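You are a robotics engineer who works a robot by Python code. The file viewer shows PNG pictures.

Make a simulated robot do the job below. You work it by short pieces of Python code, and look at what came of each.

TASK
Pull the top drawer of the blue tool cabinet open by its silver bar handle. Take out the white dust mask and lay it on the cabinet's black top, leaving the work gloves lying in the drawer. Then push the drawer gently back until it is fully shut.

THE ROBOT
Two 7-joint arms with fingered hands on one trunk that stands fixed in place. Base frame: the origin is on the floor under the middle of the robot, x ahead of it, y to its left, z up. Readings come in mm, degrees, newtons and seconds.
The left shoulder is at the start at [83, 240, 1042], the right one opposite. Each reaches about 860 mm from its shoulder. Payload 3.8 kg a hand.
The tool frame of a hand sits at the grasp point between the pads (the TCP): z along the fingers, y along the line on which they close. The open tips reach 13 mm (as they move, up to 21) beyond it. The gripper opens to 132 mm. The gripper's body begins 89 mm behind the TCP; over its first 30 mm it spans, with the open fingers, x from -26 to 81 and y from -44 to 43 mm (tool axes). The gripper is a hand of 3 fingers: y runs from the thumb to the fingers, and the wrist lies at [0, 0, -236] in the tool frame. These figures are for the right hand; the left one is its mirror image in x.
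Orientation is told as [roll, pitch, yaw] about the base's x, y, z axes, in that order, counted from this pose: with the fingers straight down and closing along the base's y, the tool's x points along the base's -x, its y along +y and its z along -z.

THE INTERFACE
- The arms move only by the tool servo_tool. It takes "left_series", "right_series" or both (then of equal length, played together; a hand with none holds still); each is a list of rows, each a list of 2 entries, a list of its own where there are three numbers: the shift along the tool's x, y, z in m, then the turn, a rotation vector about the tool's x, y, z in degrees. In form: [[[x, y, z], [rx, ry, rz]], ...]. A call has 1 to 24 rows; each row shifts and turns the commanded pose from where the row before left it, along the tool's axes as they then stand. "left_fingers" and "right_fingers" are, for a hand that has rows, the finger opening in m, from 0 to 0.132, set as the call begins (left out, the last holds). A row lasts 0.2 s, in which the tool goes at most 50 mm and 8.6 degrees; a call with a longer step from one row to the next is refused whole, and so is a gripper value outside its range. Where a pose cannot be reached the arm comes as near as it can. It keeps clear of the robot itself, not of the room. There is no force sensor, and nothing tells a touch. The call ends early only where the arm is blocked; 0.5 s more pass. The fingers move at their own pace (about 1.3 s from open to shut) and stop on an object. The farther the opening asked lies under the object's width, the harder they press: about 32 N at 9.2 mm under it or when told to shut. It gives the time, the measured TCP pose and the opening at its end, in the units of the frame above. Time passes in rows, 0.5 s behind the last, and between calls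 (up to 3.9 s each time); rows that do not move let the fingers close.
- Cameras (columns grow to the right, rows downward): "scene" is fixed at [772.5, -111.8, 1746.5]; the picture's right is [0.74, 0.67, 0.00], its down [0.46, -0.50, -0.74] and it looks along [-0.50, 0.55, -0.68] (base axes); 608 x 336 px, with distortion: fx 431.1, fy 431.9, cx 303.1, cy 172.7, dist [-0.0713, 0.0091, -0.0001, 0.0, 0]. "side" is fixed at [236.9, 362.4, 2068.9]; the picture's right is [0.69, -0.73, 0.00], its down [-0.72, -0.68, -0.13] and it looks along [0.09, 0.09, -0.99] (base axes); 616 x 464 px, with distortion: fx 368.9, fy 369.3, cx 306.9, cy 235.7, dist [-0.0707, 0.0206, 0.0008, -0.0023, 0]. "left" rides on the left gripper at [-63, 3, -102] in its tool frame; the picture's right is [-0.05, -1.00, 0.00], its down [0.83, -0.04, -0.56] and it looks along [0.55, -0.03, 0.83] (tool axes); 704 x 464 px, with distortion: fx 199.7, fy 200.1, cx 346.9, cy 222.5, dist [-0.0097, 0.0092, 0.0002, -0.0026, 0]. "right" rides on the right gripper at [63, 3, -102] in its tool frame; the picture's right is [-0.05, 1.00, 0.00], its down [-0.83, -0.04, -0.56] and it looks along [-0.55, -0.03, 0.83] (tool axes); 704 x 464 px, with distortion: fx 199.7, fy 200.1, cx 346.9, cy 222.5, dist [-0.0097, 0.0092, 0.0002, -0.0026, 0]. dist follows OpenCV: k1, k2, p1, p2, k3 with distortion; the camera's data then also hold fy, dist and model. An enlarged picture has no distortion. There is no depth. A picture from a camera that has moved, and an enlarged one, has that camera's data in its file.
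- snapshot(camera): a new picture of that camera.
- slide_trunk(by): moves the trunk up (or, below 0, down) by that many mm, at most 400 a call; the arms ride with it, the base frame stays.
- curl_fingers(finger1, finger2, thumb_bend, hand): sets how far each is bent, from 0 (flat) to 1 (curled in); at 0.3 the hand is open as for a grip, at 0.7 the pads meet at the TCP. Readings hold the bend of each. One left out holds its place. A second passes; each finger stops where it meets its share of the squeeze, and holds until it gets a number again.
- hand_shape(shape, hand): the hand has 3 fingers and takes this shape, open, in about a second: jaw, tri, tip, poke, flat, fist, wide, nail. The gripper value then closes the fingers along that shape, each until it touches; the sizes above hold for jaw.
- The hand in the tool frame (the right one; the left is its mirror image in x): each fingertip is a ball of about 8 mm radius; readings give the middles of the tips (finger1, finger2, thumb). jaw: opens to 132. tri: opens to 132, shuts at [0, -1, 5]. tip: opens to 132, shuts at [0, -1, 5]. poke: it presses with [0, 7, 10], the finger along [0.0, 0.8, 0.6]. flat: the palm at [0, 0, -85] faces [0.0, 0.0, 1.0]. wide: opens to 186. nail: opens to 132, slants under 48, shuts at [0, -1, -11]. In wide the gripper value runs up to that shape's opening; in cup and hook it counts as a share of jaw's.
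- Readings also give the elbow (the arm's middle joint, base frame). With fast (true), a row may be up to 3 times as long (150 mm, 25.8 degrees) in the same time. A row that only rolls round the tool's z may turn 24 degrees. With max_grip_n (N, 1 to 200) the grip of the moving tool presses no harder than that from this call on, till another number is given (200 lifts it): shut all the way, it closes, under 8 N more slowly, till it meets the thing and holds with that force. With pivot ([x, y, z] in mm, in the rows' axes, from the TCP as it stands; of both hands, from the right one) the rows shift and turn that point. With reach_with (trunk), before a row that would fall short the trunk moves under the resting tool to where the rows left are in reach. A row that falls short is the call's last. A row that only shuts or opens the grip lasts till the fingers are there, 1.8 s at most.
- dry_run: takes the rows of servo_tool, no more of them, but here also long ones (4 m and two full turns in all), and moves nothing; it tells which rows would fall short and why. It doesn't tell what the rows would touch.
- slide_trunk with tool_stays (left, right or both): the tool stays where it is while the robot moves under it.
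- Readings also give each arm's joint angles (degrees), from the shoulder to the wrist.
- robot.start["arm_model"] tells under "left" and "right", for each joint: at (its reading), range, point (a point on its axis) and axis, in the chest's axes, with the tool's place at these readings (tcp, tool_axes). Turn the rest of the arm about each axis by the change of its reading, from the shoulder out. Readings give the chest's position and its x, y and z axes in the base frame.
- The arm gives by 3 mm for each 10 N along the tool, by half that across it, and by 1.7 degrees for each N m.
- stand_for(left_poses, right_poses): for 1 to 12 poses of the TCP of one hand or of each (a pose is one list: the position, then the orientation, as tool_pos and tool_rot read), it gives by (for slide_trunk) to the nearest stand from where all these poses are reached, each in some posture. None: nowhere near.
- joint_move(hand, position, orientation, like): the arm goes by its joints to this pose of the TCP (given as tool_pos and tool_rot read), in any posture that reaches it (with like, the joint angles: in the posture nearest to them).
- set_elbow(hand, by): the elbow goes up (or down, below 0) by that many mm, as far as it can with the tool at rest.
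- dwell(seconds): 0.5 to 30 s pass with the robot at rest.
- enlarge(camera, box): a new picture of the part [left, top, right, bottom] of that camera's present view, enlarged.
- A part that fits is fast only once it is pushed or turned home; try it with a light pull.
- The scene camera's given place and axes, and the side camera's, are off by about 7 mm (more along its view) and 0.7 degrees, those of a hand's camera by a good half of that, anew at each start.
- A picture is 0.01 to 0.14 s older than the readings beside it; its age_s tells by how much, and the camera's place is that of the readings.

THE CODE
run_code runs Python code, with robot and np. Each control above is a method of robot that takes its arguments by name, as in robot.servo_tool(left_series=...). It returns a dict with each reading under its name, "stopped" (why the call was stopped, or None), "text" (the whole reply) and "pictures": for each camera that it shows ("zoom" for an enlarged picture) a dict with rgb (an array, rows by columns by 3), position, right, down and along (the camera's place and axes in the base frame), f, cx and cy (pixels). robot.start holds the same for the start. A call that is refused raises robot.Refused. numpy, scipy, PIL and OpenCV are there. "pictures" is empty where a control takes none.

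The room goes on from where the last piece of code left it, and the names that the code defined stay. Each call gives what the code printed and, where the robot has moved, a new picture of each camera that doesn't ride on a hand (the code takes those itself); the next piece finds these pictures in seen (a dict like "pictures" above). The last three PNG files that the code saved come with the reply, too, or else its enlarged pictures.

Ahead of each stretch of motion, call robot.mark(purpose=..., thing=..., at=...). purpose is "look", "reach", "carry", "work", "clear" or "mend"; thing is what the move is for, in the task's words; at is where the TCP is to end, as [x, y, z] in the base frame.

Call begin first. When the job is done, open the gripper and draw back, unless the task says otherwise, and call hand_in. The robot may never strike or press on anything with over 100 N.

Request:
begin()

```text
The code runs in /workdir/runs/start0.
clock: 0.0
left_tool_pos: [245.1, 280.2, 1208.7]
left_tool_rot: [0.1, 0.0, 0.0]
left_width: 131.8
left_shape: jaw
left_bend: [0.3, 0.3, 0.3]
left_fingertips: [[-12.2, 74.1, 4.9], [11.7, 74.0, 4.4], [-0.4, -74.3, 4.4]]
left_joint angles: [57.2, 144.2, 19.3, 102.3, -23.0, 115.2, -48.6]
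left_elbow: [43.9, 442.6, 1293.0]
right_tool_pos: [369.5, 45.6, 1111.0]
right_tool_rot: [0.0, 0.0, -0.1]
right_width: 131.9
right_shape: jaw
right_bend: [0.3, 0.3, 0.3]
right_fingertips: [[12.4, 74.2, 4.7], [-12.4, 74.1, 5.4], [0.0, -75.7, 4.0]]
right_joint angles: [142.8, 34.6, -56.2, 89.5, 117.9, -112.7, 7.3]
right_elbow: [377.6, -226.2, 1217.3]
trunk travel left (down, up): [-353.0, 128.0]
chest position: [45.0, -0.6, 1051.6]
chest axes: [[0.8765, 0.0, -0.4815], [0.0, 1.0, 0.0], [0.4815, 0.0, 0.8765]]
at 0 s; pictures: scene, side
```

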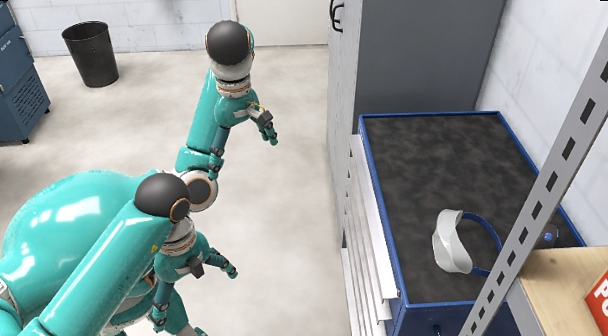

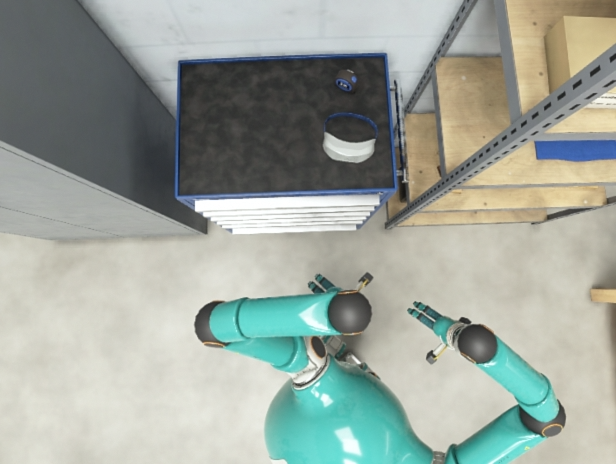

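```python
import json
from PIL import Image
print(robot.start.keys())
for k,v in robot.start.items():
    if k not in('pictures','text'): print(k,v)
for k,p in robot.start['pictures'].items():
    print(k,{a:b for a,b in p.items() if a!='rgb'})
z1=robot.enlarge(camera='scene',box=[320,90,608,336])
z2=robot.enlarge(camera='side',box=[160,40,420,250])
for z in (z1,z2):
    print({a:b for a,b in z['pictures']['zoom'].items() if a!='rgb'}, z['pictures']['zoom']['rgb'].shape)
```

```text
dict_keys(['stopped', 'text', 'clock', 'left_tool_pos', 'left_tool_rot', 'left_width', 'left_shape', 'left_bend', 'left_fingertips', 'left_joint angles', 'left_elbow', 'right_tool_pos', 'right_tool_rot', 'right_width', 'right_shape', 'right_bend', 'right_fingertips', 'right_joint angles', 'right_elbow', 'trunk travel left (down, up)', 'chest position', 'chest axes', 'pictures', 'arm_model'])
stopped None
clock 0.0
left_tool_pos [245.1, 280.2, 1208.7]
left_tool_rot [0.1, 0.0, 0.0]
left_width 131.8
left_shape jaw
left_bend [0.3, 0.3, 0.3]
left_fingertips [[-12.2, 74.1, 4.9], [11.7, 74.0, 4.4], [-0.4, -74.3, 4.4]]
left_joint angles [57.2, 144.2, 19.3, 102.3, -23.0, 115.2, -48.6]
left_elbow [43.9, 442.6, 1293.0]
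right_tool_pos [369.5, 45.6, 1111.0]
right_tool_rot [0.0, 0.0, -0.1]
right_width 131.9
right_shape jaw
right_bend [0.3, 0.3, 0.3]
right_fingertips [[12.4, 74.2, 4.7], [-12.4, 74.1, 5.4], [0.0, -75.7, 4.0]]
right_joint angles [142.8, 34.6, -56.2, 89.5, 117.9, -112.7, 7.3]
right_elbow [377.6, -226.2, 1217.3]
trunk travel left (down, up) [-353.0, 128.0]
chest position [45.0, -0.6, 1051.6]
chest axes [[0.8765, 0.0, -0.4815], [0.0, 1.0, 0.0], [0.4815, 0.0, 0.8765]]
arm_model {'left': {'at': [57.2, 144.23, 19.29, 102.28, -22.96, 115.16, -48.64], 'range': [[-66.0, 170.0], [-23.0, 147.0], [-147.0, 147.0], [2.0, 144.0], [-164.0, 164.0], [-115.0, 115.0], [-172.0, 172.0]], 'point': [[20.0, 173.9, 0.0], [37.1, 240.1, 8.9], [-11.8, 304.6, 61.9], [-117.5, 441.1, 210.2], [-93.1, 400.5, 297.9], [-14.1, 279.5, 439.6], [12.4, 279.5, 391.4]], 'axis': [[0.0, -0.9553, -0.2955], [0.5417, -0.2484, 0.803], [0.5064, -0.6661, -0.5476], [0.8122, 0.5818, 0.0434], [-0.3908, 0.5977, -0.7], [0.5789, 0.7508, 0.318], [-0.4817, 0.0001, 0.8764]], 'slides': [False, False, False, False, False, False, False], 'tcp': [99.8, 279.5, 232.5], 'tool_axes': [[-0.8764, -0.0004, -0.4817], [-0.0002, 1.0, -0.0003], [0.4817, -0.0001, -0.8764]]}, 'right': {'at': [142.77, 34.57, -56.21, 89.51, 117.91, -112.68, 7.29], 'range': [[-66.0, 170.0], [-23.0, 147.0], [-147.0, 147.0], [2.0, 144.0], [-164.0, 164.0], [-115.0, 115.0], [-172.0, 172.0]], 'point': [[20.0, -173.9, 0.0], [32.3, -232.1, 35.0], [88.2, -238.0, 113.7], [209.9, -224.6, 305.7], [199.6, -139.5, 356.6], [141.4, 45.6, 413.8], [167.9, 45.7, 365.7]], 'axis': [[0.0, -0.9553, 0.2955], [0.7962, -0.1788, -0.578], [0.5774, -0.0609, 0.8142], [-0.7622, -0.3975, 0.5108], [-0.2876, 0.915, 0.2829], [0.8692, 0.1253, 0.4783], [0.482, 0.001, -0.8762]], 'slides': [False, False, False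, False, False, False, False], 'tcp': [255.3, 45.9, 206.8], 'tool_axes': [[-0.8762, 0.0015, -0.482], [0.0009, 1.0, 0.0016], [0.482, 0.001, -0.8762]]}}
scene {'position': array([ 772.5, -111.8, 1746.5]), 'right': array([0.74  , 0.6726, 0.    ]), 'down': array([ 0.455 , -0.5006, -0.7365]), 'along': array([-0.4954,  0.545 , -0.6765]), 'f': 431.1, 'cx': 303.1, 'cy': 172.7, 'fy': 431.9, 'dist': array([-0.0713,  0.0091, -0.0001,  0.    ,  0.    ]), 'model': 'radial', 'age_s': 0.028}
right {'position': array([ 306.4,   49.8, 1213. ]), 'right': array([0.0529, 0.9986, 0.001 ]), 'down': array([ 0.832 , -0.0447,  0.553 ]), 'along': array([ 0.5523, -0.0284, -0.8331]), 'f': 199.7, 'cx': 346.9, 'cy': 222.5, 'fy': 200.1, 'dist': array([-0.0097,  0.0092,  0.0002, -0.0026,  0.    ]), 'model': 'radial', 'age_s': 0.039}
left {'position': array([ 308.4,  284. , 1311.2]), 'right': array([ 5.280e-02, -9.986e-01,  9.000e-04]), 'down': array([-0.8299, -0.0434,  0.5562]), 'along': array([-0.5554, -0.0301, -0.831 ]), 'f': 199.7, 'cx': 346.9, 'cy': 222.5, 'fy': 200.1, 'dist': array([-0.0097,  0.0092,  0.0002, -0.0026,  0.    ]), 'model': 'radial', 'age_s': 0.021}
side {'position': array([ 236.9,  362.4, 2068.9]), 'right': array([ 0.6869, -0.7267,  0.    ]), 'down': array([-0.7208, -0.6813, -0.1274]), 'along': array([ 0.0926,  0.0875, -0.9919]), 'f': 368.9, 'cx': 306.9, 'cy': 235.7, 'fy': 369.3, 'dist': array([-0.0707,  0.0206,  0.0008, -0.0023,  0.    ]), 'model': 'radial', 'age_s': 0.044}
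{'position': array([ 772.5, -111.8, 1746.5]), 'right': array([0.74  , 0.6726, 0.    ]), 'down': array([ 0.455 , -0.5006, -0.7365]), 'along': array([-0.4954,  0.545 , -0.6765]), 'f': 558.9, 'cx': 180.5, 'cy': 111.1, 'age_s': 0.028} (333, 608, 3)
{'position': array([ 236.9,  362.4, 2068.9]), 'right': array([ 0.6869, -0.7267,  0.    ]), 'down': array([-0.7208, -0.6813, -0.1274]), 'along': array([ 0.0926,  0.0875, -0.9919]), 'f': 790.9, 'cx': 344.5, 'cy': 431.0, 'age_s': 0.044} (462, 616, 3)
at 0 s; pictures: 002_zoom.png, 003_zoom.png
```

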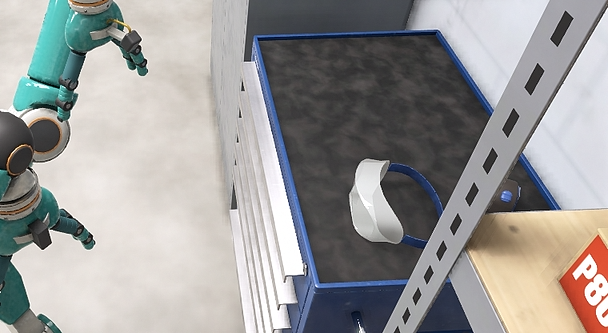

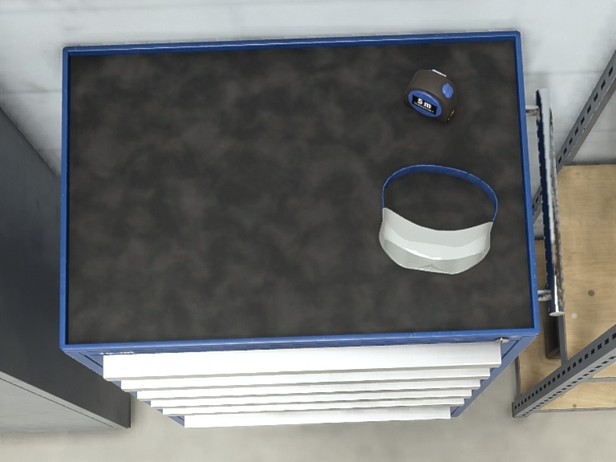

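```python
import cv2
def ray(p,u,v):
    K=np.array([[p['f'],0,p['cx']],[0,p.get('fy',p['f']),p['cy']],[0,0,1.]])
    if 'dist' in p:
        x,y=cv2.undistortPoints(np.array([[[u,v]]],float),K,np.array(p['dist'],float))[0,0]
    else:
        x,y=(u-p['cx'])/p['f'],(v-p['cy'])/p.get('fy',p['f'])
    d=np.array(p['right'])*x+np.array(p['down'])*y+np.array(p['along'])
    return np.array(p['position'],float),d/np.linalg.norm(d)
def tri(*obs):
    A=np.zeros((3,3));b=np.zeros(3);R=[]
    for p,u,v in obs:
        o,d=ray(p,u,v);M=np.eye(3)-np.outer(d,d);A+=M;b+=M@o;R.append((o,M))
    X=np.linalg.solve(A,b)
    return X,[round(float(np.linalg.norm(M@(X-o))),1) for o,M in R]
def onz(p,u,v,z):
    o,d=ray(p,u,v);return o+d*(z-o[2])/d[2]
def onplane(p,u,v,P,n):
    o,d=ray(p,u,v);return o+d*((np.array(P)-o)@n)/(d@n)
def proj(p,X):
    X=np.atleast_2d(np.array(X,float))-np.array(p['position'])
    c=np.stack([X@p['right'],X@p['down'],X@p['along']],1)
    K=np.array([[p['f'],0,p['cx']],[0,p.get('fy',p['f']),p['cy']],[0,0,1.]])
    return cv2.projectPoints(c,np.zeros(3),np.zeros(3),K,np.array(p.get('dist',np.zeros(5)),float))[0][:,0]
def save(p,name,s=1):
    im=Image.fromarray(p['rgb'])
    if s!=1: im=im.resize((int(im.width*s),int(im.height*s)),Image.LANCZOS)
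    im.save(name)
def zoom(cam,box):
    return robot.enlarge(camera=cam,box=box)['pictures']['zoom']
np.set_printoptions(precision=1,suppress=True)
Z1=z1['pictures']['zoom'];Z2=z2['pictures']['zoom']
for a,b in [((254,35),(61,347)),((439,30),(64,47)),((314,288),(540,332))]:
    print(tri((Z1,*a),(Z2,*b)))
Za=zoom('scene',[335,240,445,336]);Zb=zoom('scene',[320,100,420,190])
Zc=zoom('side',[320,165,420,240])
save(Za,'a.png',1.5);save(Zb,'b.png',1.5);save(Zc,'c.png',1.5)
```

```text
(array([150.5, 835.9, 967.8]), [0.5, 0.5])
(array([ 472.3, 1164.1,  964.7]), [1.0, 1.0])
(array([627.6, 352.4, 979.5]), [3.6, 3.6])
at 0 s; pictures: a.png, b.png, c.png
```

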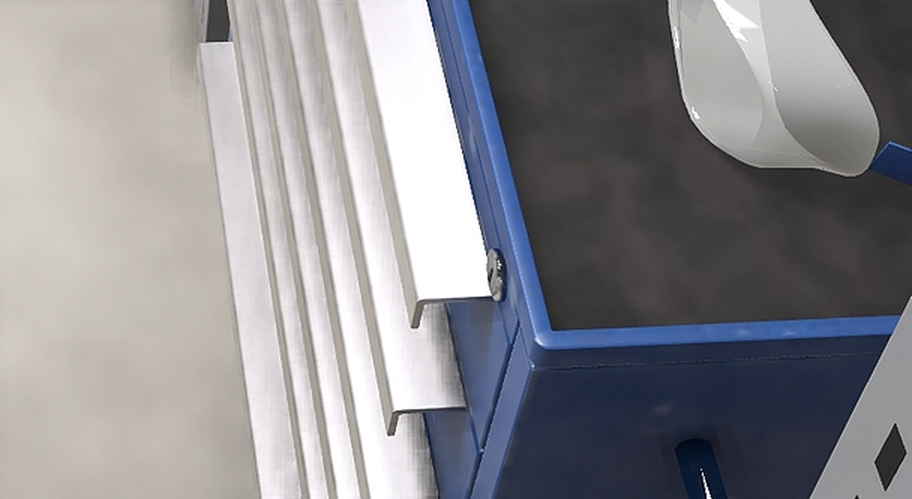

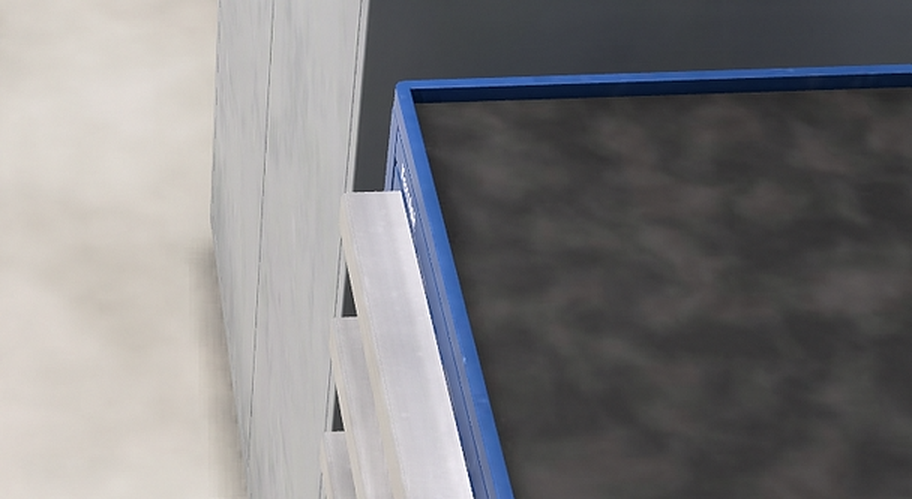

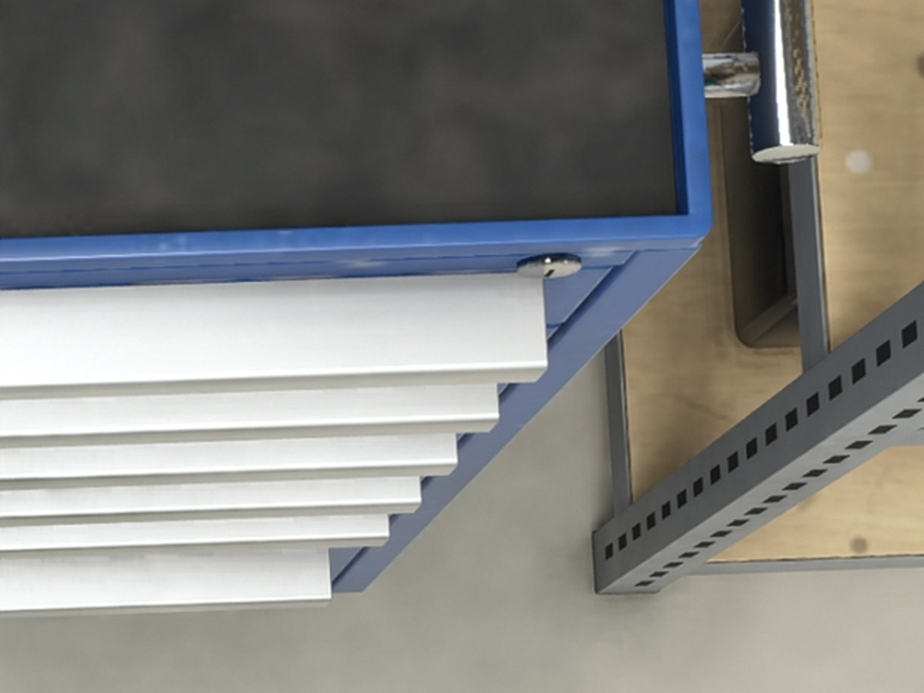

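```python
L0=robot.snapshot(camera='left')['pictures']['left'];R0=robot.snapshot(camera='right')['pictures']['right']
save(L0,'l.png',1.5);save(R0,'r.png',1.5)
```

```text
at 0 s; pictures: l.png, r.png
```

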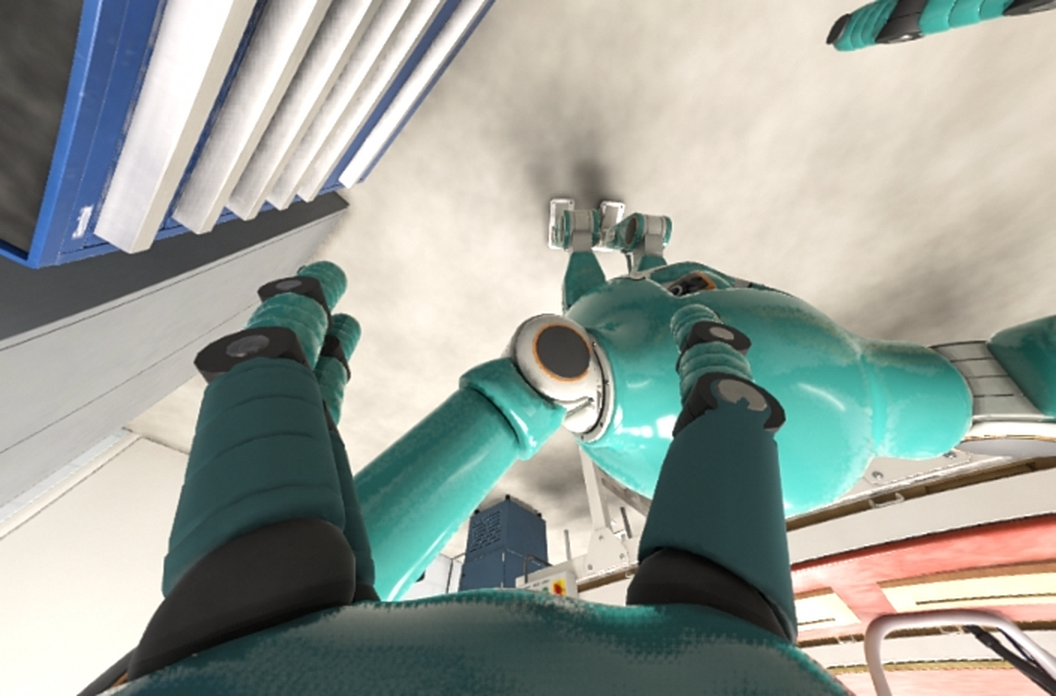

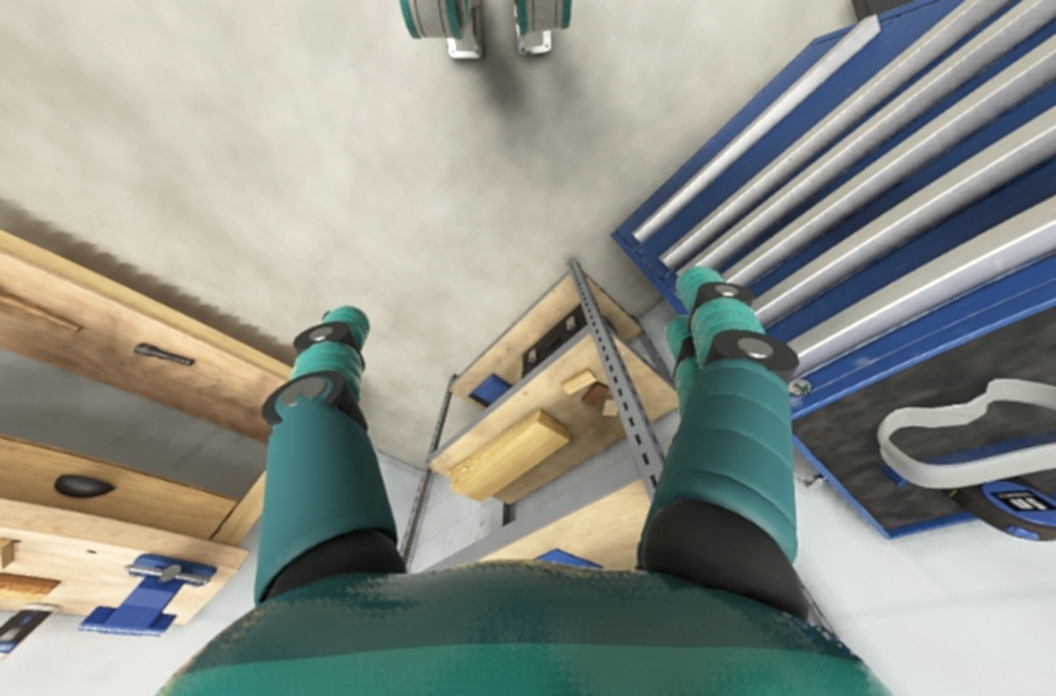

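```python
Zd=zoom('side',[165,170,255,240])
Ze=zoom('left',[0,100,130,200])
Zf=zoom('right',[490,190,620,310])
save(Zd,'a.png',1.5);save(Ze,'b.png',1.5);save(Zf,'c.png',1.5)
```

```text
at 0 s; pictures: a.png, b.png, c.png
```

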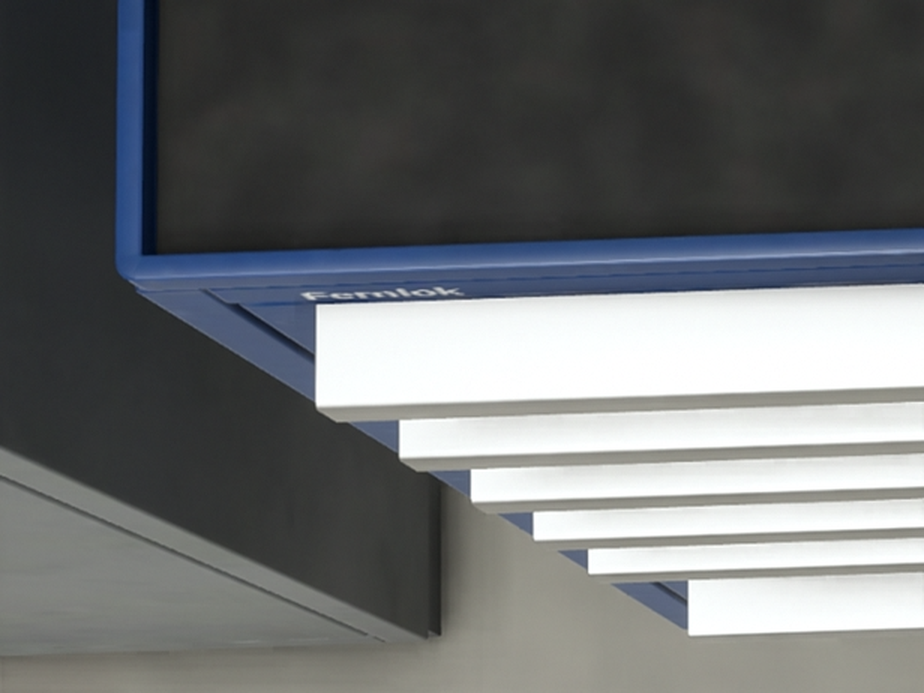

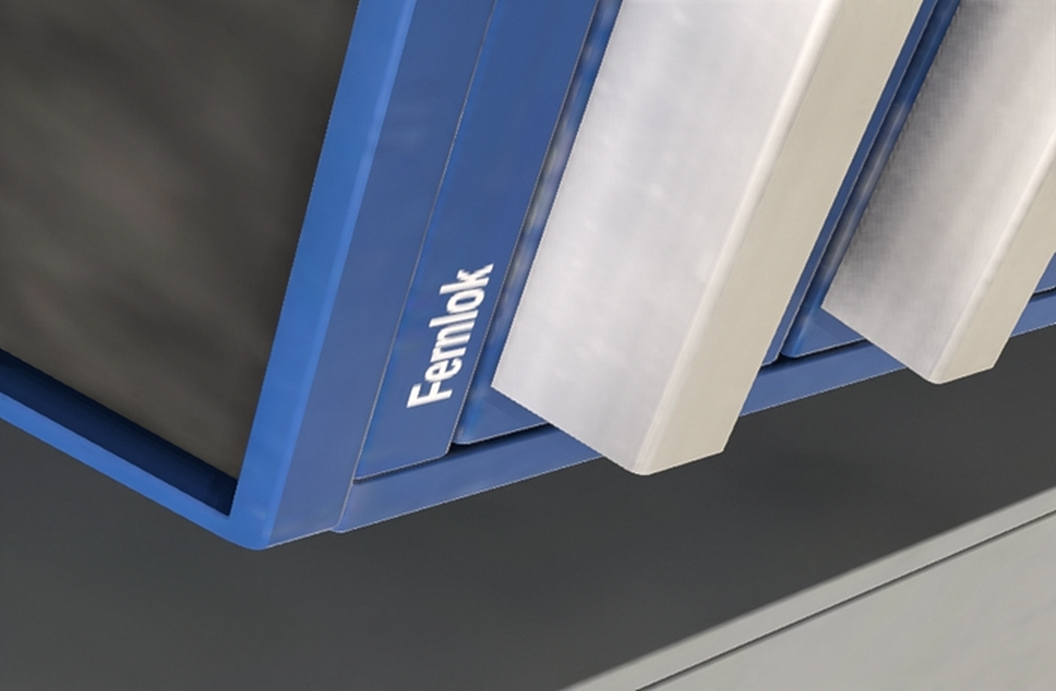

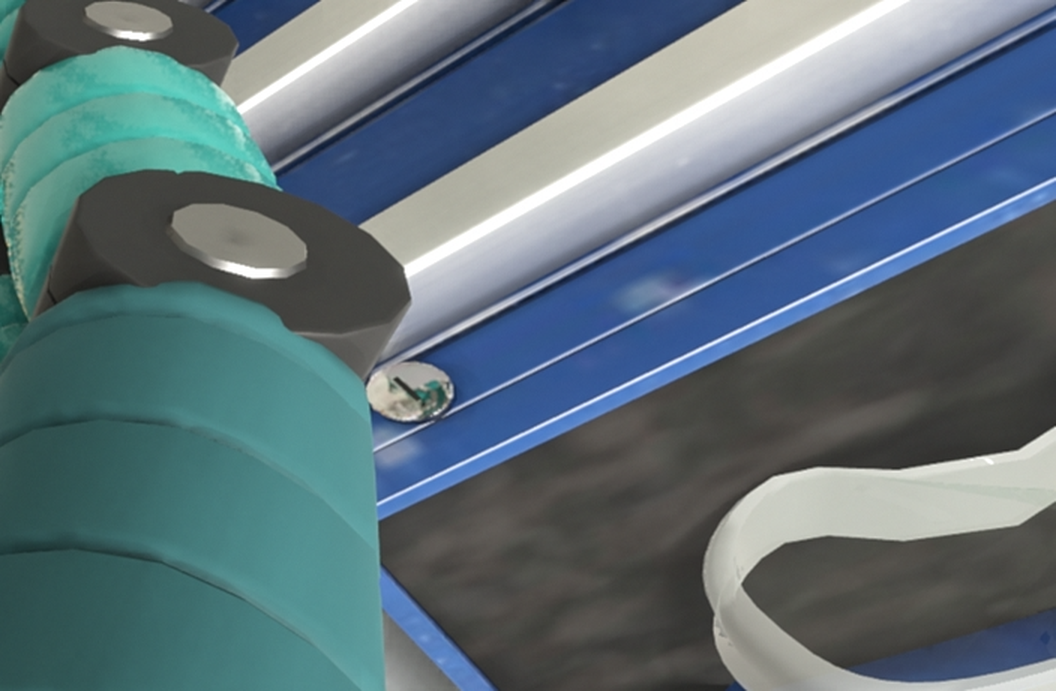

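```python
from scipy.optimize import least_squares
from scipy.spatial.transform import Rotation as Ro
s=1.5
def px(u,v): return ((u+.5)/s-.5,(v+.5)/s-.5)
cams={'scene':0,'side':1,'left':2,'right':3}
# params: ox,oy,yaw, zh(handle top), Lh, dh(depth), lip, pitch2, ztop, rimL, rimR, rimN, lock u,n,z , back
def model(q):
    ox,oy,yaw,zh,Lh,dh,lip,p2,zt,rl,rr,rn,lu,ln,lz,bk=q
    U=np.array([np.cos(yaw),np.sin(yaw),0]);N=np.array([U[1],-U[0],0])
    P=lambda a,b,z:np.array([ox,oy,0])+a*U+b*N+np.array([0,0,z])
    return dict(A=P(0,0,zh),B=P(0,dh-1,zh-1),C=P(0,dh,zh-lip),D=P(Lh,dh-1,zh-1),E=P(Lh,dh,zh-lip),F=P(lu,ln,lz),G=P(rl,rn,zt),H=P(rr,rn,zt),
      I=P(0,0,zh-p2),J=P(0,dh-1,zh-p2-1),K=P(Lh,dh-1,zh-p2-1),M=P(Lh,dh,zh-p2-lip),Q=P(rl,bk,zt))
obs=[('A','scene',Zb,401,191),('A','side',Zd,316,305),('A','left',Ze,492,387),
('B','scene',Zb,344,194),('B','side',Zd,316,404),('B','left',Ze,638,474),
('C','scene',Zb,341,233),('C','side',Zd,336,422),('C','left',Ze,724,451),
('D','scene',Za,418,301),('D','side',Zc,548,368),('E','scene',Za,412,328),('E','side',Zc,535,382),
('F','scene',Za,494,276),('F','side',Zc,550,267),('F','right',Zf,410,391),
('G','scene',Zb,410,90),('G','side',Zd,142,255),('G','left',Ze,229,516),
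('H','scene',Za,553,331),('H','side',Zc,687,214),('I','side',Zd,399,420),('I','left',Ze,822,308),
('J','scene',Zb,332,319),('J','side',Zd,399,459),('J','left',Ze,935,383),
('K','scene',Za,394,412),('K','side',Zc,498,418),('M','scene',Za,389,435),('M','side',Zc,489,432),
('Q','scene',Z1,436*1.5,33.5*1.5),('Q','side',Z2,68*1.5,53*1.5)]
def corr(p,c):
    # c: shift and turn in the camera's own axes
    B=np.stack([p['right'],p['down'],p['along']],1)
    B2=B@Ro.from_rotvec(np.radians(c[3:])).as_matrix()
    q=dict(p);q['position']=np.array(p['position'])+B@c[:3];q['right'],q['down'],q['along']=B2.T
    return q
def res(x):
    m=model(x[:16]);C=x[16:].reshape(4,6);r=[]
    for n,c,p,u,v in obs:
        r+=list((proj(corr(p,C[cams[c]]),m[n])[0]-px(u,v))/1.5)
    for i in range(4):
        k=1 if i<2 else .55
        r+=list(C[i,:3]/(k*np.array([4,4,6])))+list(C[i,3:]/(k*.45))
    return np.array(r)
x0=np.r_[180,790,-.79,900,580,40,20,75,970,-40,620,-10,560,0,930,-440,np.zeros(24)]
sol=least_squares(res,x0)
print(sol.x[:16],np.degrees(sol.x[2]));print(np.round(sol.x[16:].reshape(4,6),2));print(sol.fun[:64])
sd=np.sqrt(np.diag(np.linalg.inv(sol.jac.T@sol.jac)));print(sd[:16])
for k,v in model(sol.x[:16]).items():print(k,v)
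```

```text
[ 176.1  802.2   -0.8  925.5  583.    31.1   24.6   95.2  965.7  -41.4
  624.2  -10.8  582.7    0.1  939.5 -458.5] -44.751646902356974
[[  1.4  -0.1 -14.7   0.1  -0.3  -0.2]
 [ -3.2  12.9  10.    0.7  -0.2   0.3]
 [ -1.8  -1.9  -0.7   0.2   0.    0.2]
 [  0.8   1.   -2.   -0.1   0.1   0.1]]
[ -1.8   0.3  -0.5   5.6   2.2   2.7   0.3   0.3  -0.3   2.7  -2.2  -1.1
  -0.5  -2.6   0.7   2.6  -1.   -1.5   1.1  -0.8  -0.1  -1.9  -0.3   0.2
   0.1  -0.1   0.5   0.2  -0.2   0.5   0.1   0.2   0.7   0.6  -0.2   1.7
  -0.2   0.2   0.3  -0.   -0.1  -1.1   0.1 -17.4   2.5   1.2   0.4   1.
   0.4   3.4  -1.5  -2.1   0.1  -0.2   0.3   1.4  -1.3   1.   -0.5   2.1
   1.   -0.3   0.4   0.7]
[2.9 5.6 0.  4.6 3.7 0.5 0.7 1.  4.1 0.9 4.  0.7 3.8 0.9 4.2 3.7]
A [176.1 802.2 925.5]
B [154.9 780.9 924.5]
C [154.2 780.2 900.9]
D [568.9 370.4 924.5]
E [568.2 369.7 900.9]
F [589.8 391.9 939.5]
G [154.3 839.1 965.7]
H [627.  370.5 965.7]
I [176.1 802.2 830.2]
J [154.9 780.9 829.2]
K [568.9 370.4 829.2]
M [568.2 369.7 805.6]
Q [ 469.4 1157.   965.7]
at 0 s; pictures: none, as the robot has not moved
```

```python
obs=[o for o in obs if not(o[0]=='I' and o[1]=='side')]
sol=least_squares(res,x0,loss='soft_l1')
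print(sol.x[:16],np.degrees(sol.x[2]));print(np.round(sol.x[16:].reshape(4,6),2));print(sol.fun[:62])
for k,v in model(sol.x[:16]).items():print(k,v)
CC={k:sol.x[16:].reshape(4,6)[i] for k,i in cams.items()}
def Rtool(rpy):
    return Ro.from_euler('xyz',rpy,degrees=True).as_matrix()@np.diag([-1.,1,-1])
def rpy_of(R): return Ro.from_matrix(R@np.diag([-1.,1,-1])).as_euler('xyz',degrees=True)
st=robot.start
from PIL import ImageDraw
def draw(p,pts,name,s=1.5,lines=()):
    im=Image.fromarray(p['rgb']);im=im.resize((int(im.width*s),int(im.height*s)),Image.LANCZOS);d=ImageDraw.Draw(im)
    if len(pts):
      for u,v in proj(p,pts):
        u=(u+.5)*s-.5;v=(v+.5)*s-.5
        d.ellipse([u-3,v-3,u+3,v+3],outline=(255,0,0))
    for a,b in lines:
        q=(proj(p,np.linspace(a,b,20))+.5)*s-.5
        d.line([tuple(x) for x in q],fill=(255,0,0))
    im.save(name)
def tips(r,h): return np.array(r[h+'_tool_pos'])+np.array(r[h+'_fingertips'])@Rtool(r[h+'_tool_rot']).T
T=np.vstack([tips(st,'left'),tips(st,'right')])
Zg=zoom('scene',[140,110,300,336]);Zh=zoom('side',[295,260,455,380])
draw(corr(Zg,CC['scene']),T,'a.png',2.5);draw(corr(Zh,CC['side']),T,'b.png')
```

```text
[ 174.5  800.9   -0.8  926.   583.8   33.7   23.5   94.   966.9  -41.1
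  625.    -8.5  583.5    2.2  940.9 -452.1] -44.884332527992406
[[ -1.1   0.1 -14.9   0.1  -0.4   0.1]
 [ -1.5   0.6   5.1  -0.2  -0.3   0.3]
 [  0.   -0.5   1.1   0.3   0.   -0. ]
 [  0.5   0.5  -1.2  -0.1   0.1   0. ]]
[-0.2  0.2 -0.4  0.1 -0.1  0.3 -0.1  0.3 -0.1  0.8  0.5 -0.1 -0.8 -3.3
  0.4 -0.  -0.1  0.   0.6 -0.3 -0.4 -1.  -0.6  0.2  0.  -0.1  0.6  0.1
 -0.1  0.6  0.1  0.1  0.5  0.2  0.1 -0.3  0.1  0.3 -0.  -0.1  0.1  0.1
 -0.2 -0.2  0.4  0.3  0.1 -0.6 -0.3 -0.5  0.1 -0.2  0.4  0.1 -1.1  0.6
 -0.2  0.2  0.1 -0.8  0.2  0.1]
A [174.5 800.9 926. ]
B [151.4 777.7 925. ]
C [150.7 777.  902.5]
D [565.1 365.7 925. ]
E [564.4 365.  902.5]
F [586.4 387.6 940.9]
G [151.3 835.9 966.9]
H [623.3 365.9 966.9]
I [174.5 800.9 832. ]
J [151.4 777.7 831. ]
K [565.1 365.7 831. ]
M [564.4 365.  808.5]
Q [ 464.4 1150.2  966.9]
at 0 s; pictures: a.png, b.png
```

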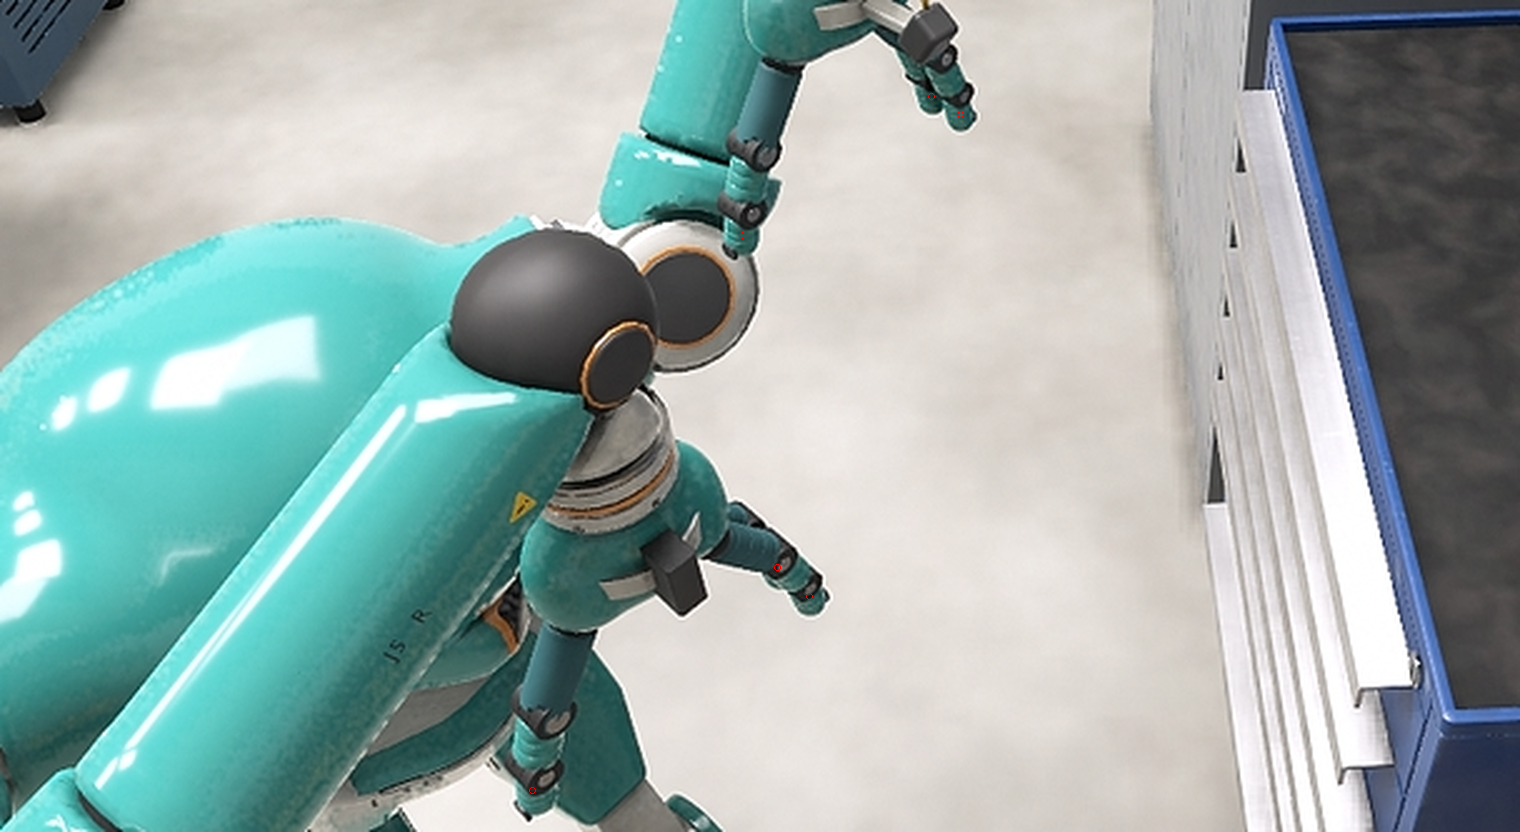

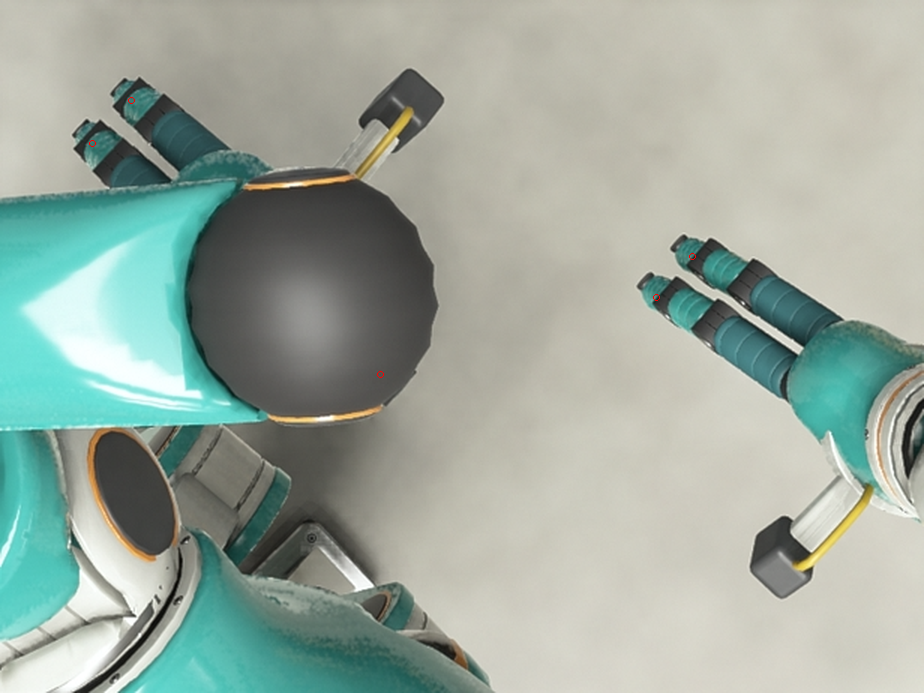

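```python
q=sol.x[:16];O=np.array([q[0],q[1],0]);U=np.array([np.cos(q[2]),np.sin(q[2]),0]);N=np.array([U[1],-U[0],0]);Zv=np.array([0,0,1.])
def W(u,n,z): return O+u*U+n*N+z*Zv
def Cb(X): X=np.array(X,float)-O;return np.array([X@U,X@N,X[2]])
S0=corr(robot.start['pictures']['side'],CC['side']);E0=corr(robot.start['pictures']['scene'],CC['scene'])
print('post foot',Cb(onz(corr(Zc,CC['side']),*px(596,592),0)))
print('goggles',[Cb(onz(corr(Z2,CC['side']),u,v,975)) for u,v in[(379,240),(490,240),(435,272),(435,165)]],'tape',Cb(onz(corr(Z2,CC['side']),430,97,975)))
print('locker',Cb(onz(corr(Zd,CC['side']),*px(430,636),0)))
AM=robot.start['arm_model']
def fk(h,qd,chest=None):
    m=AM[h];R=np.eye(3);t=np.zeros(3);P=[]
    for i in range(7):
        a=np.array(m['axis'][i]);a/=np.linalg.norm(a);p=np.array(m['point'][i])
        P.append(R@p+t)
        Ri=Ro.from_rotvec(a*np.radians(qd[i]-m['at'][i])).as_matrix()
        t=R@(p-Ri@p)+t;R=R@Ri
    cp,ca=chest if chest else (np.array(st['chest position']),np.array(st['chest axes']).T)
    return ca@(R@np.array(m['tcp'])+t)+cp, ca@R@np.array(m['tool_axes']).T,[ca@x+cp for x in P]
for h in('left','right'):
    p,R,P=fk(h,AM[h]['at']);print(p,rpy_of(R),np.array(P))
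def Rgrip(az,pitch,up=1):
    a,b=np.radians([az,pitch]);z=np.array([np.cos(a)*np.cos(b),np.sin(a)*np.cos(b),-np.sin(b)])
    y=up*(Zv-z*z[2]);y/=np.linalg.norm(y);return np.stack([np.cross(y,z),y,z],1)
def torows(p0,R0,poses):
    rows=[];p,R=np.array(p0,float),R0
    for p1,R1 in poses:
        rows.append([list(map(float,R.T@(p1-p)/1000)),list(map(float,Ro.from_matrix(R.T@R1).as_rotvec(degrees=True)))]);p,R=p1,R1
    return rows
for h,u,az,pi in[('right',500,56,0),('right',500,60,10),('right',450,56,5),('right',540,60,0),('left',150,60,0),('left',100,45,10),('left',292,45,10)]:
    R=Rgrip(az,pi)
    ps=[(W(u,100,930),R),(W(u,18,914),R),(W(u,150,914),R),(W(u,250,914),R),(W(u,330,914),R)]
    r=robot.dry_run(**{h+'_series':torows(st[h+'_tool_pos'],Rtool(st[h+'_tool_rot']),ps)})
    print(h,u,az,pi,r['text'])
```

```text
post foot [793.8 -13.7   0. ]
goggles [array([ 409.7, -142.9,  975. ]), array([ 568.1, -137.2,  975. ]), array([487.4, -92.8, 975. ]), array([ 495.1, -252.7,  975. ])] tape [ 492.9 -357.5  975. ]
locker [-219.4  -20.     0. ]
[ 244.4  278.9 1207.3] [-0. -0.  0.] [[  62.5  173.3 1042. ]
 [  81.8  239.5 1041.5]
 [  64.5  304.  1111.5]
 [  43.2  440.5 1292.4]
 [ 106.8  399.9 1357.5]
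 [ 244.3  278.9 1443.7]
 [ 244.3  278.9 1388.7]]
[ 368.3   45.3 1109.9] [ 0.1 -0.  -0.1] [[  62.5 -174.5 1042. ]
 [  90.2 -232.7 1066.7]
 [ 177.1 -238.6 1108.8]
 [ 376.2 -225.2 1218.5]
 [ 391.7 -140.1 1268.1]
 [ 368.2   45.  1346.2]
 [ 368.2   45.1 1291.3]]
right 500 56 0 right hand would fall short: row 5 (row 5: the arm would meet the robot's body; short by 56.0 mm and 0.0 degrees; the last pose is in reach with the trunk moved by 100.0 mm; with reach_with the robot looks for a place from which the rows are in reach)
right fingertips at the last pose, as now bent (base frame): [[289.0, 225.0, 988.0], [308.0, 212.0, 988.0], [298.0, 218.0, 839.0]]
right 500 60 10 right hand would fall short: row 5 (row 5: the arm would meet the robot's body; short by 40.0 mm and 0.0 degrees; the last pose is in reach with the trunk moved by 100.0 mm; with reach_with the robot looks for a place from which the rows are in reach)
right fingertips at the last pose, as now bent (base frame): [[294.0, 236.0, 986.0], [315.0, 224.0, 986.0], [291.0, 207.0, 839.0]]
right 450 56 5 right hand would fall short: row 5 (row 5: the arm would meet the robot's body; short by 67.0 mm and 0.0 degrees; the last pose is in reach with the trunk moved by -250.0 mm; with reach_with the robot looks for a place from which the rows are in reach)
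right fingertips at the last pose, as now bent (base frame): [[257.0, 266.0, 987.0], [277.0, 253.0, 987.0], [259.0, 248.0, 839.0]]
right 540 60 0 every row is in reach
right fingertips at the last pose, as now bent (base frame): [[316.0, 197.0, 988.0], [337.0, 185.0, 988.0], [326.0, 190.0, 839.0]]
left 150 60 0 left hand would fall short: row 1, 2, 3, 4, 5 (row 1: joint 2, 4 at its end (1 is at the shoulder); short by 259.0 mm and 55.0 degrees; the last pose is in reach with the trunk moved by 100.0 mm; with reach_with the robot looks for a place from which the rows are in reach)
left fingertips at the last pose, as now bent (base frame): [[61.0, 458.0, 987.0], [40.0, 470.0, 987.0], [50.0, 463.0, 838.0]]
left 100 45 10 left hand would fall short: row 1, 2, 3, 4, 5 (row 1: joint 2, 4 at its end (1 is at the shoulder); short by 275.0 mm and 52.0 degrees; the last pose is in reach with the trunk moved by 50.0 mm; with reach_with the robot looks for a place from which the rows are in reach)
left fingertips at the last pose, as now bent (base frame): [[34.0, 499.0, 985.0], [17.0, 516.0, 985.0], [6.0, 489.0, 839.0]]
left 292 45 10 left hand would fall short: row 1, 2, 3, 4, 5 (row 1: joint 4 at its end (1 is at the shoulder); short by 205.0 mm and 49.0 degrees; no clear posture reaches the last pose from here; it does with the tool turned by [12.0, -18.0, -21.0] degrees about the base axes; with reach_with the robot looks for a place from which the rows are in reach)
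left fingertips at the last pose, as now bent (base frame): [[170.0, 364.0, 985.0], [153.0, 381.0, 985.0], [142.0, 353.0, 839.0]]
at 0 s; pictures: scene, side
```

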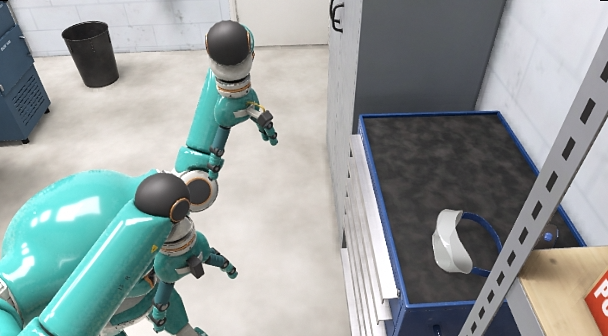

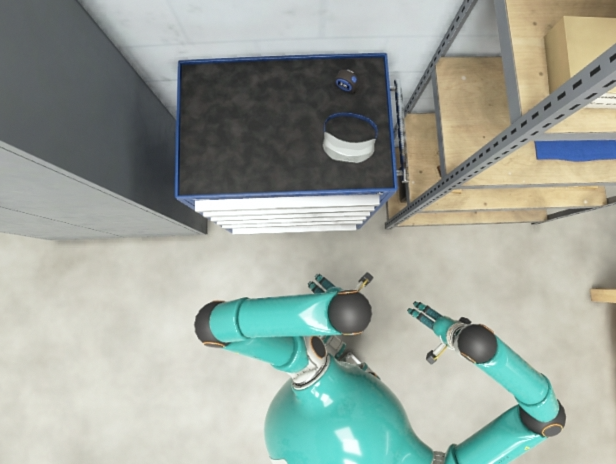

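```python
from scipy.spatial.transform import Slerp
from scipy.interpolate import CubicSpline,PchipInterpolator
def ease(n,a=0.25):
    t=(np.arange(n)+.5)/n;v=np.minimum(1,np.minimum(t,1-t)/a);v=np.sin(v*np.pi/2);return np.cumsum(v)/v.sum()
def path(p0,R0,way,vmax=40,wmax=7.5,n=None,a=0.25):
    """smooth path through waypoints [(p,R)], timed by the slower of shift and turn"""
    P=np.array([p0]+[w[0] for w in way],float);Rs=Ro.from_matrix(np.array([R0]+[w[1] for w in way]))
    d=np.maximum(np.linalg.norm(np.diff(P,axis=0),axis=1)/vmax,np.degrees((Rs[:-1].inv()*Rs[1:]).magnitude())/wmax)
    T=np.r_[0,np.cumsum(d)];f=PchipInterpolator(T,P) if len(P)>2 else (lambda t:P[0]+np.outer(t/T[-1],P[1]-P[0]))
    sl=Slerp(T,Rs);tt=np.linspace(0,T[-1],400);tt[-1]=T[-1]
    pp=f(tt);rr=sl(tt)
    ds=np.maximum(np.linalg.norm(np.diff(pp,axis=0),axis=1)/vmax,np.degrees((rr[:-1].inv()*rr[1:]).magnitude())/wmax)
    S=np.r_[0,np.cumsum(ds)]
    if n is None:
        n=1
        while np.diff(np.r_[0,ease(n,a)]).max()*S[-1]>1: n+=1
    t=np.clip(np.interp(ease(n,a)*S[-1],S,tt),0,T[-1])
    return list(zip(f(t),sl(t).as_matrix()))
cmd={h:(np.array(st[h+'_tool_pos'],float),Rtool(st[h+'_tool_rot'])) for h in('left','right')}
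last=st
def show(r,hs=('left','right')):
    print('stopped',r['stopped'],'clock',r.get('clock'))
    for h in hs:
        print(h,'pos',r[h+'_tool_pos'],'cab',Cb(r[h+'_tool_pos']),'rot',r[h+'_tool_rot'],'w',r[h+'_width'],'bend',r[h+'_bend'],'\n  tips',r[h+'_fingertips'],'\n  q',r[h+'_joint angles'],'elbow',r[h+'_elbow'])
    print('chest',r['chest position'])
def go(h,poses,fingers=None,**kw):
    global last
    a={h+'_series':torows(*cmd[h],poses)}
    if fingers is not None:a[h+'_fingers']=fingers
    r=robot.servo_tool(**a,**kw);cmd[h]=poses[-1];last=r;show(r,(h,));return r
def dry(h,poses,start=None):
    print(len(poses),robot.dry_run(**{h+'_series':torows(*(start or cmd[h]),poses)})['text'].split('\n')[0])
for u,az in[(540,60),(530,60),(540,57),(530,63),(545,62)]:
    RG=Rgrip(az,0);zg=RG[:,2]
    pg=W(u,22,914);pre=pg-zg*85
    ps=path(*cmd['right'],[(pre,RG)],vmax=45,wmax=8)
    print(u,az);dry('right',ps+[(pg,RG)]+[(W(u,n,914),RG) for n in(100,200,280,320,350,380,410)])
```

```text
540 60
23 right hand would fall short: row 22, 23 (row 22: the arm would meet the robot's body; short by 28.0 mm and 0.0 degrees; the last pose is in reach with the trunk moved by 100.0 mm; with reach_with the robot looks for a place from which the rows are in reach)
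530 60
23 right hand would fall short: row 21, 22, 23 (row 21: the arm would meet the robot's body; short by 11.0 mm and 0.0 degrees; the last pose is in reach with the trunk moved by 100.0 mm; with reach_with the robot looks for a place from which the rows are in reach)
540 57
23 right hand would fall short: row 21, 22, 23 (row 21: the arm would meet the robot's body; short by 16.0 mm and 0.0 degrees; the last pose is in reach with the trunk moved by 100.0 mm; with reach_with the robot looks for a place from which the rows are in reach)
530 63
23 right hand would fall short: row 22, 23 (row 22: the arm would meet the robot's body; short by 22.0 mm and 0.0 degrees; the last pose is in reach with the trunk moved by 100.0 mm; with reach_with the robot looks for a place from which the rows are in reach)
545 62
23 right hand would fall short: row 22, 23 (row 22: joint 4 at its end (1 is at the shoulder); short by 9.0 mm and 0.0 degrees; the last pose is in reach with the trunk moved by 50.0 mm; with reach_with the robot looks for a place from which the rows are in reach)
at 0 s; pictures: scene, side
```

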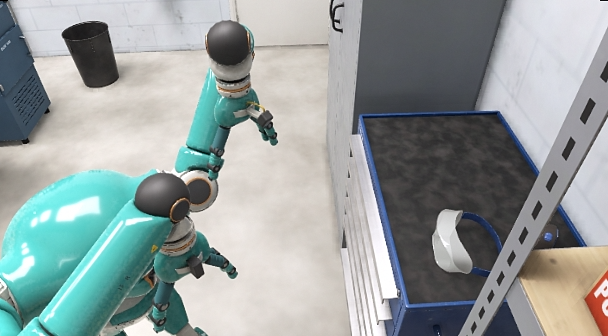

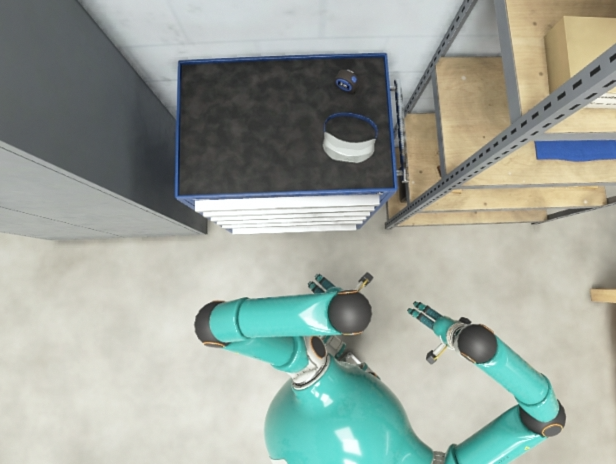

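```python
RG=Rgrip(60,0);zg=RG[:,2];pg=W(540,22,914);pre=pg-zg*70
robot.mark(purpose='reach',thing='silver bar handle of the top drawer',at=[round(float(x),1) for x in pg])
r=go('right',path(*cmd['right'],[(pre,RG)],vmax=45,wmax=8),fingers=0.062)
R1=robot.snapshot(camera='right')['pictures']['right']
ln=[(W(300,n,z),W(584,n,z)) for n,z in[(0,926),(33.7,926),(33.7,902.5),(33.7,832),(33.7,808.5)]]
draw(corr(R1,CC['right']),tips(r,'right'),'a.png',1.5,ln)
Zs=zoom('scene',[290,200,450,336]);draw(corr(Zs,CC['scene']),tips(r,'right'),'b.png',2)
```

```text
stopped None clock 3.6
right pos [506.7, 344.4, 913.9] cab [557.5  89.  913.9] rot [90.1, 0.0, -29.9] w 61.6 bend [0.51, 0.51, 0.51] 
  tips [[11.7, 39.0, 4.9], [-12.3, 38.7, 5.1], [0.1, -39.5, 4.8]] 
  q [83.5, 3.7, -56.6, 84.6, -11.1, -28.0, 55.2] elbow [337.6, -147.6, 852.6]
chest [46.7, -0.4, 1047.4]
at 4 s; pictures: scene, side, a.png, b.png
```

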